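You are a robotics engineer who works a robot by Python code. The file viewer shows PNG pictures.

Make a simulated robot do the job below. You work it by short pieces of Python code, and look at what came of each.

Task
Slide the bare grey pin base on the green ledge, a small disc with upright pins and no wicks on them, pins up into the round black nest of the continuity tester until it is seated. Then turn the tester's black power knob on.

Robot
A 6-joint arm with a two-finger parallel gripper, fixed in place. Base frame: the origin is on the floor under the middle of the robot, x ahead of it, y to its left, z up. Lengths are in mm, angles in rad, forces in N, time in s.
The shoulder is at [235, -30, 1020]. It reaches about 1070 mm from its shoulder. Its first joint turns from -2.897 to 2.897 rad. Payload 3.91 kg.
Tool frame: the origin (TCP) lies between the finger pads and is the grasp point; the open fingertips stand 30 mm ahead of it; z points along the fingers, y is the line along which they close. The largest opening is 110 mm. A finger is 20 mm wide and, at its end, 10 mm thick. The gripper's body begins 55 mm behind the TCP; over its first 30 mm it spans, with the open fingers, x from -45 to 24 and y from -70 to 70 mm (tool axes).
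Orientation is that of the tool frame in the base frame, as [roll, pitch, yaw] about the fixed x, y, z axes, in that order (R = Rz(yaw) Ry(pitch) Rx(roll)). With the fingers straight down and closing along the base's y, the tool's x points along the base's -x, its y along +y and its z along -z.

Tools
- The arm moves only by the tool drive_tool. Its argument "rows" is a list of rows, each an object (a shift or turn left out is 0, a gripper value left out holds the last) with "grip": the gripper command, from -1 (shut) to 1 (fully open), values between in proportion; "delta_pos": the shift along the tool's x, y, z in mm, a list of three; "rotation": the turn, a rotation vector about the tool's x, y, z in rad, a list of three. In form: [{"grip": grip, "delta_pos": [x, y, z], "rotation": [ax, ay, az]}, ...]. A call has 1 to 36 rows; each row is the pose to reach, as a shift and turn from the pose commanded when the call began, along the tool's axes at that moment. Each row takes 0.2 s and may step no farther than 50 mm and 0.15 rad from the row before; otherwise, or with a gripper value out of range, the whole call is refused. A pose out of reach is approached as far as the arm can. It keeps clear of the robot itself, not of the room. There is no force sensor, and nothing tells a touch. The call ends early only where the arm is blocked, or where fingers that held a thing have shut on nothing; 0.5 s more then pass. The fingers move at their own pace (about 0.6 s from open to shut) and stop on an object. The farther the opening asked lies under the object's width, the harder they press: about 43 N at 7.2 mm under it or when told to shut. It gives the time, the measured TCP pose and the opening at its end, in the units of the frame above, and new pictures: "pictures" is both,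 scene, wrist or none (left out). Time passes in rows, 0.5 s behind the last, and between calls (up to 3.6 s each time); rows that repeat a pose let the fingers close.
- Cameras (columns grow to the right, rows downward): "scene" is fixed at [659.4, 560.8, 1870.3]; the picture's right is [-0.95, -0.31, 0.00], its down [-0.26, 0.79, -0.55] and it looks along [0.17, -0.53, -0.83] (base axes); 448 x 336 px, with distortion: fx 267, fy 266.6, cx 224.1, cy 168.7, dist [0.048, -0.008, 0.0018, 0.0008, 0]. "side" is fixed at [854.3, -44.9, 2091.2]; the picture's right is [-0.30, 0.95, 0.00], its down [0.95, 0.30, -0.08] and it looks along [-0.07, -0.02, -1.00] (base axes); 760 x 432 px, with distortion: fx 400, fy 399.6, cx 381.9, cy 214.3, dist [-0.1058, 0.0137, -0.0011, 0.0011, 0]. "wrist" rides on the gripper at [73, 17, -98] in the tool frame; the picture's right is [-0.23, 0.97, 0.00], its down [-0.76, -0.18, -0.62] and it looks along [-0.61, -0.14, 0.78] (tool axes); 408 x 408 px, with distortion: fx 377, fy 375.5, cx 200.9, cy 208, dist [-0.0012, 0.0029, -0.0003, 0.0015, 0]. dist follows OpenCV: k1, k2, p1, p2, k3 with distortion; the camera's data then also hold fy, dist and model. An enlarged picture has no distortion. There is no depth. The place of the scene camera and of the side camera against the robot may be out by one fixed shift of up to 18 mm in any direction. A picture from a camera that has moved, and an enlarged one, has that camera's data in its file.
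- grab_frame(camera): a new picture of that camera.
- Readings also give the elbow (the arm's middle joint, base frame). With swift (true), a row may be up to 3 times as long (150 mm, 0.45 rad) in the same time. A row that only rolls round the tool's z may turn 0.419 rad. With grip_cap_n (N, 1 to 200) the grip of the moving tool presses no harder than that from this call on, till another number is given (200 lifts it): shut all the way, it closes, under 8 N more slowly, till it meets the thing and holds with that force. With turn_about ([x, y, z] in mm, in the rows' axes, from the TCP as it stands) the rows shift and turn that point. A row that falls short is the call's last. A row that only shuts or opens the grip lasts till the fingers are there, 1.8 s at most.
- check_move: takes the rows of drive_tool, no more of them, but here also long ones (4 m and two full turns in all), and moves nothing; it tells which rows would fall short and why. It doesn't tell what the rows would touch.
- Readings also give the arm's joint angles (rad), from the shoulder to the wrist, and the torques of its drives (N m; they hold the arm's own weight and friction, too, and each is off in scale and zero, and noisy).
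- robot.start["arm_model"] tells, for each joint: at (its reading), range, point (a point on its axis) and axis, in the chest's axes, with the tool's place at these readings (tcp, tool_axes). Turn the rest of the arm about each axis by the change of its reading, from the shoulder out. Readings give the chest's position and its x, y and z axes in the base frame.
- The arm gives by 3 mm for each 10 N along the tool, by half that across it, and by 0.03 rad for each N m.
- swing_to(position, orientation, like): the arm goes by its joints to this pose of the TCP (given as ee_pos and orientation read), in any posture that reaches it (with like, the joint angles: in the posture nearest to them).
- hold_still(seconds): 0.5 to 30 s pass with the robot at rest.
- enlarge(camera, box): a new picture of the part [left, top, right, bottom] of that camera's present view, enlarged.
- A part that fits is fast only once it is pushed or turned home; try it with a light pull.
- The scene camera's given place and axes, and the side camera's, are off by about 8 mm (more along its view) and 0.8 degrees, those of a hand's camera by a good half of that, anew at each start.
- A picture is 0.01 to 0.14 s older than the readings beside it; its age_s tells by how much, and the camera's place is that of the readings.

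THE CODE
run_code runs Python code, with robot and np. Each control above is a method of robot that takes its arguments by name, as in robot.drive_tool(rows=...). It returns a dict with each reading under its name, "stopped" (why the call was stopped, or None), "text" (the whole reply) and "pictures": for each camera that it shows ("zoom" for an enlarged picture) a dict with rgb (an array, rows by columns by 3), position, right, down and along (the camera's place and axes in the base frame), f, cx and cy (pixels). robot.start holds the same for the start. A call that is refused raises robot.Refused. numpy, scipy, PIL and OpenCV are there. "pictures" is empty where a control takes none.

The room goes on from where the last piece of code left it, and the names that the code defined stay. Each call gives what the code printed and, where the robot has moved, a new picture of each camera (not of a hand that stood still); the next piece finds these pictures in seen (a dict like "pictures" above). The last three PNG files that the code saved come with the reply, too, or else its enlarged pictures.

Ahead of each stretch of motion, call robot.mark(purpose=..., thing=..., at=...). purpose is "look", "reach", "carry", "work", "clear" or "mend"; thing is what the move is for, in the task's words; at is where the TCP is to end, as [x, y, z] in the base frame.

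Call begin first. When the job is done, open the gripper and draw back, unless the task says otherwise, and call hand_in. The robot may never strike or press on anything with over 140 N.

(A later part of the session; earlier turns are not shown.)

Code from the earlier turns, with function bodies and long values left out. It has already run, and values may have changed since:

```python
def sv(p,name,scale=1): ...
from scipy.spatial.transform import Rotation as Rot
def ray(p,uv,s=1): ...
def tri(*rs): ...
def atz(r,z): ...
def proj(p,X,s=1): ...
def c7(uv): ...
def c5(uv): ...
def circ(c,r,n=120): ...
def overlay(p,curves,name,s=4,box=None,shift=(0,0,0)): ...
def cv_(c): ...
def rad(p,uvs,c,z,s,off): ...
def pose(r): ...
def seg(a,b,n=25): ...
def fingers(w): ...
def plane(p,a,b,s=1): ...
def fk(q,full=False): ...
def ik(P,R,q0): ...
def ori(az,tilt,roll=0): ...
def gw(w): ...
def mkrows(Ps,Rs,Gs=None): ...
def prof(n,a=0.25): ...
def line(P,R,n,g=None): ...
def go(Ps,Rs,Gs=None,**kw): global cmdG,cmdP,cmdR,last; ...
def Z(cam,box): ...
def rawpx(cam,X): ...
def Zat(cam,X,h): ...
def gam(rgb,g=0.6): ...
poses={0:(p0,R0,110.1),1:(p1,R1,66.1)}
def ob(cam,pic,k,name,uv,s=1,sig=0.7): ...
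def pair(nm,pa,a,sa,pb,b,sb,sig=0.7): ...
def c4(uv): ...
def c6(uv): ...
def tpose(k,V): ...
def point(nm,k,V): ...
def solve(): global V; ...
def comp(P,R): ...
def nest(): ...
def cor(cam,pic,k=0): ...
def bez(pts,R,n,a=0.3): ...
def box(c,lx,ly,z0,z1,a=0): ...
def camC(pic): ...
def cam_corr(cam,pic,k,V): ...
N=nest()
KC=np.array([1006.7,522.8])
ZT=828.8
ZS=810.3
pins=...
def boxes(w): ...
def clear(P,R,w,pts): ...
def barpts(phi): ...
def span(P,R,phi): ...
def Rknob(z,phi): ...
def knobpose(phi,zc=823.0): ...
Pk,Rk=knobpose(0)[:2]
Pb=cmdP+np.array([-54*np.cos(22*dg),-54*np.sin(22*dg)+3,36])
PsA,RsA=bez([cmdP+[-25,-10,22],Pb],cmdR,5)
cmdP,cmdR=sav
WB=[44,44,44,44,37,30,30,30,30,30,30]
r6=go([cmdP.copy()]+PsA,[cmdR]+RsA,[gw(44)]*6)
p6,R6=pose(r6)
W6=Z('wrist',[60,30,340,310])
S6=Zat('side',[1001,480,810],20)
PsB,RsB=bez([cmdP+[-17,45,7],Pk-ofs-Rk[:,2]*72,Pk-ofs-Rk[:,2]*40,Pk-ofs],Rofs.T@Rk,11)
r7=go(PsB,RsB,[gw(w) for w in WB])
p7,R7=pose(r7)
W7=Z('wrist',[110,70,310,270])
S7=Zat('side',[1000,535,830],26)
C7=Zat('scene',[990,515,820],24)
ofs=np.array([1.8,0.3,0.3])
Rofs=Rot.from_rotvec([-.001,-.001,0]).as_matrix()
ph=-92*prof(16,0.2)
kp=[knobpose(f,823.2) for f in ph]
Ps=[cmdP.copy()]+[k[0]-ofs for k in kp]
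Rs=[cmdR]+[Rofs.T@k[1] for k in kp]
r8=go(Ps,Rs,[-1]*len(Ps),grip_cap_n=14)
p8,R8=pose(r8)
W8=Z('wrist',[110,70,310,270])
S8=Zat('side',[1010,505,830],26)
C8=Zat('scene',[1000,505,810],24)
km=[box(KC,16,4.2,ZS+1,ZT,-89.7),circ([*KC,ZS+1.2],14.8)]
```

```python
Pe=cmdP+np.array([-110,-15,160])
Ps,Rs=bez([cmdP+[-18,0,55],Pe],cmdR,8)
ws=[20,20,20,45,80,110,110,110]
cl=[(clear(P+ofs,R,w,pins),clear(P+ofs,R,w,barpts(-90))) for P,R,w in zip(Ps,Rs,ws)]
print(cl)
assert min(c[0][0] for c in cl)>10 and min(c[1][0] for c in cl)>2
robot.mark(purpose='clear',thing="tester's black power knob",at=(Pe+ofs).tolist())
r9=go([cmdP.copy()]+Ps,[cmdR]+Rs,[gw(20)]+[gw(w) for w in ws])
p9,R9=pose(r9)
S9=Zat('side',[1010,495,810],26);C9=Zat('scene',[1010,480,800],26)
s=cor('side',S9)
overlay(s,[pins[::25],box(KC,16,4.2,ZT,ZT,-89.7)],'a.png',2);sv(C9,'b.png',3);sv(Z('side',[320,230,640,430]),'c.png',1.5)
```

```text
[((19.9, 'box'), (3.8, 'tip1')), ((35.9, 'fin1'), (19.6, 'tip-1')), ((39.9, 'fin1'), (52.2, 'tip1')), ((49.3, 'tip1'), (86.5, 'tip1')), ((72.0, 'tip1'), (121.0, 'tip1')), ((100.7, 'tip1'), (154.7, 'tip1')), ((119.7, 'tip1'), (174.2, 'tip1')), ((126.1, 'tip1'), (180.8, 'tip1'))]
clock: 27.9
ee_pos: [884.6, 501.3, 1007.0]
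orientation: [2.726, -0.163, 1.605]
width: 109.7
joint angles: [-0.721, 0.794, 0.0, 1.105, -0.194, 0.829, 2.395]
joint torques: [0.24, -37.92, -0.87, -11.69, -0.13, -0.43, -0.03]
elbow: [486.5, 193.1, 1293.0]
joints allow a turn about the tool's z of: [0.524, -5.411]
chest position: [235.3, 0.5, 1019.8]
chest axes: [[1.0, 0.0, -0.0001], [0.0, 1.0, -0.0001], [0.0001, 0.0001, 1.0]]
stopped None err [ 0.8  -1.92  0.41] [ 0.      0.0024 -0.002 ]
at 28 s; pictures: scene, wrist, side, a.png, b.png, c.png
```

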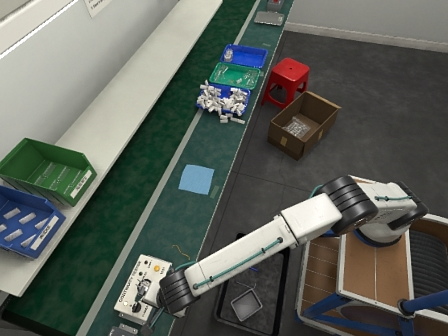

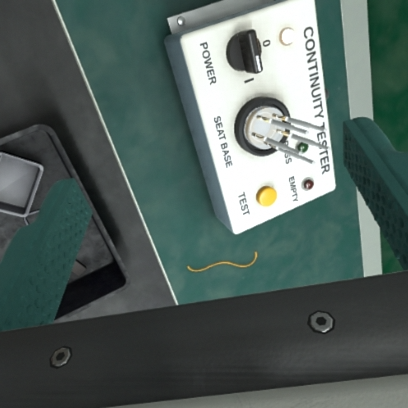

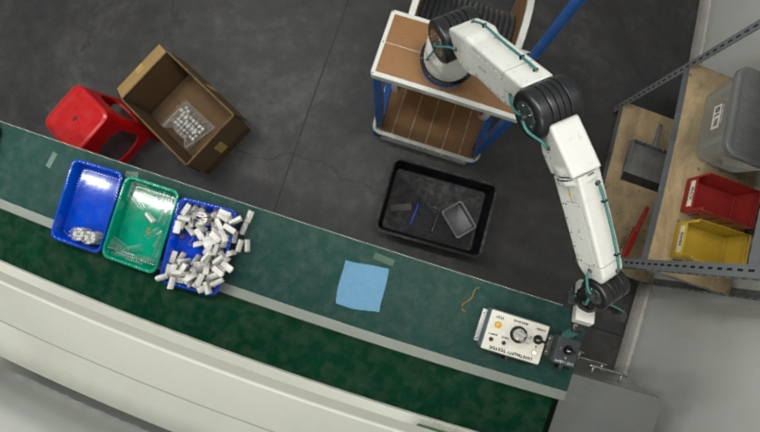

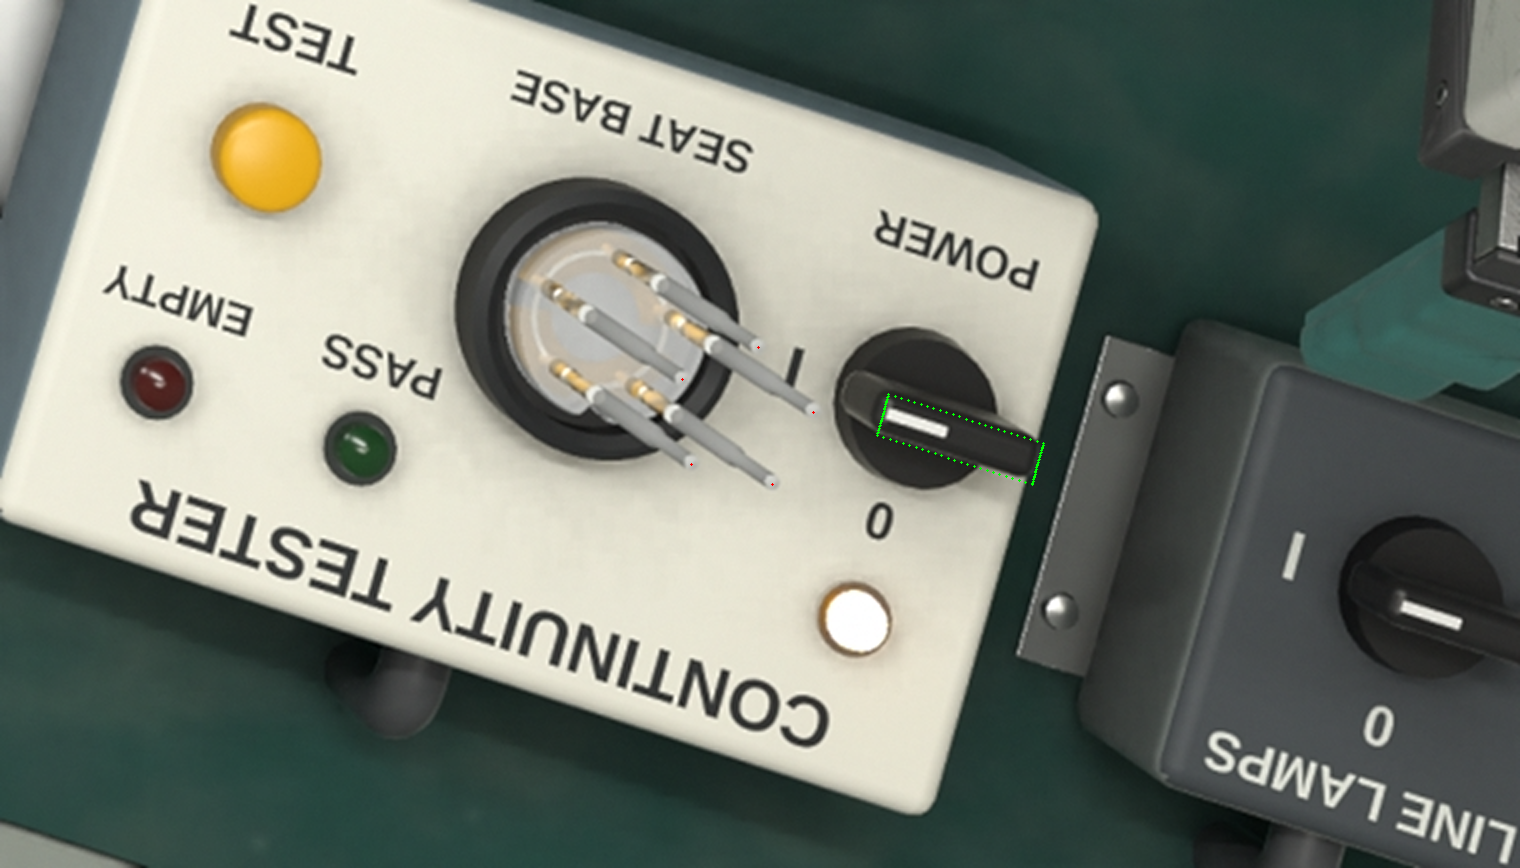

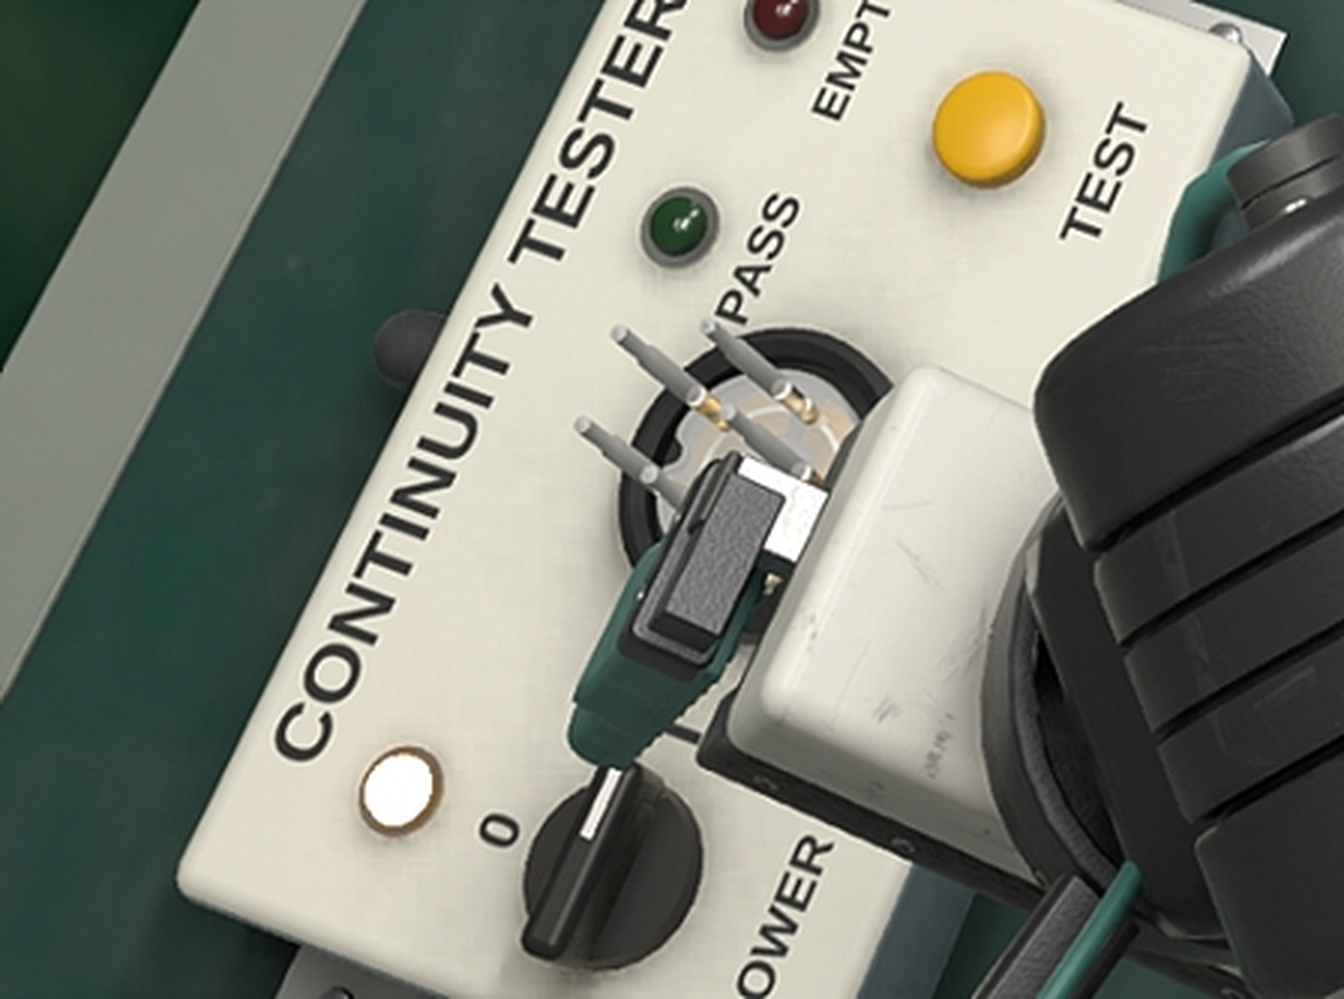

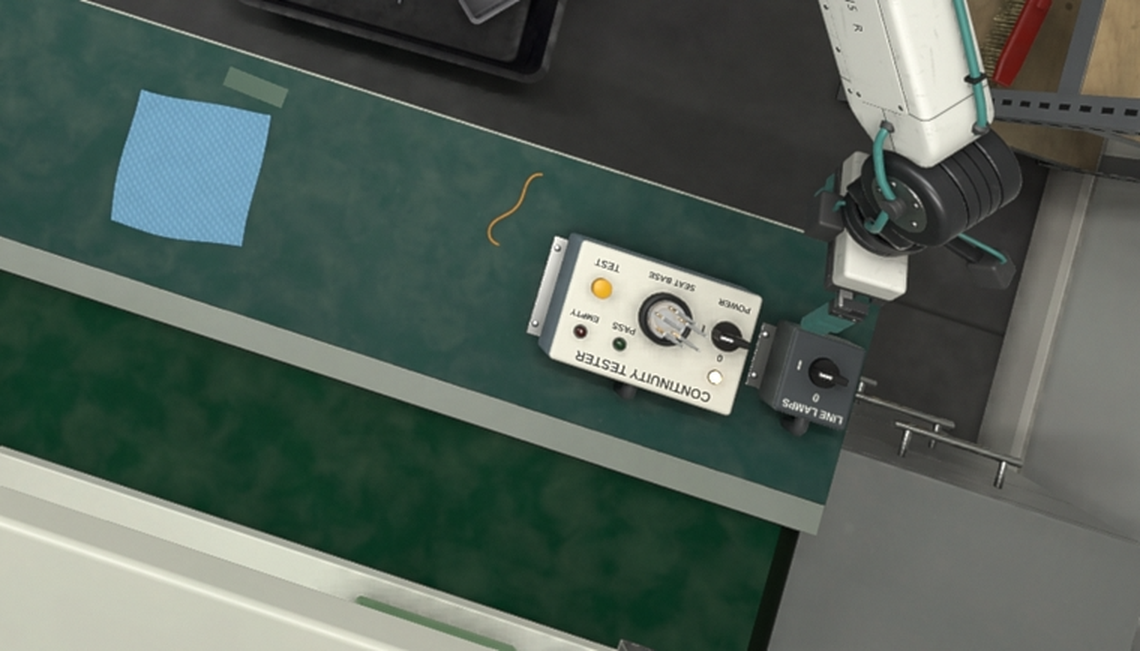

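Request:
hand_in()

```text
Handed in.
```

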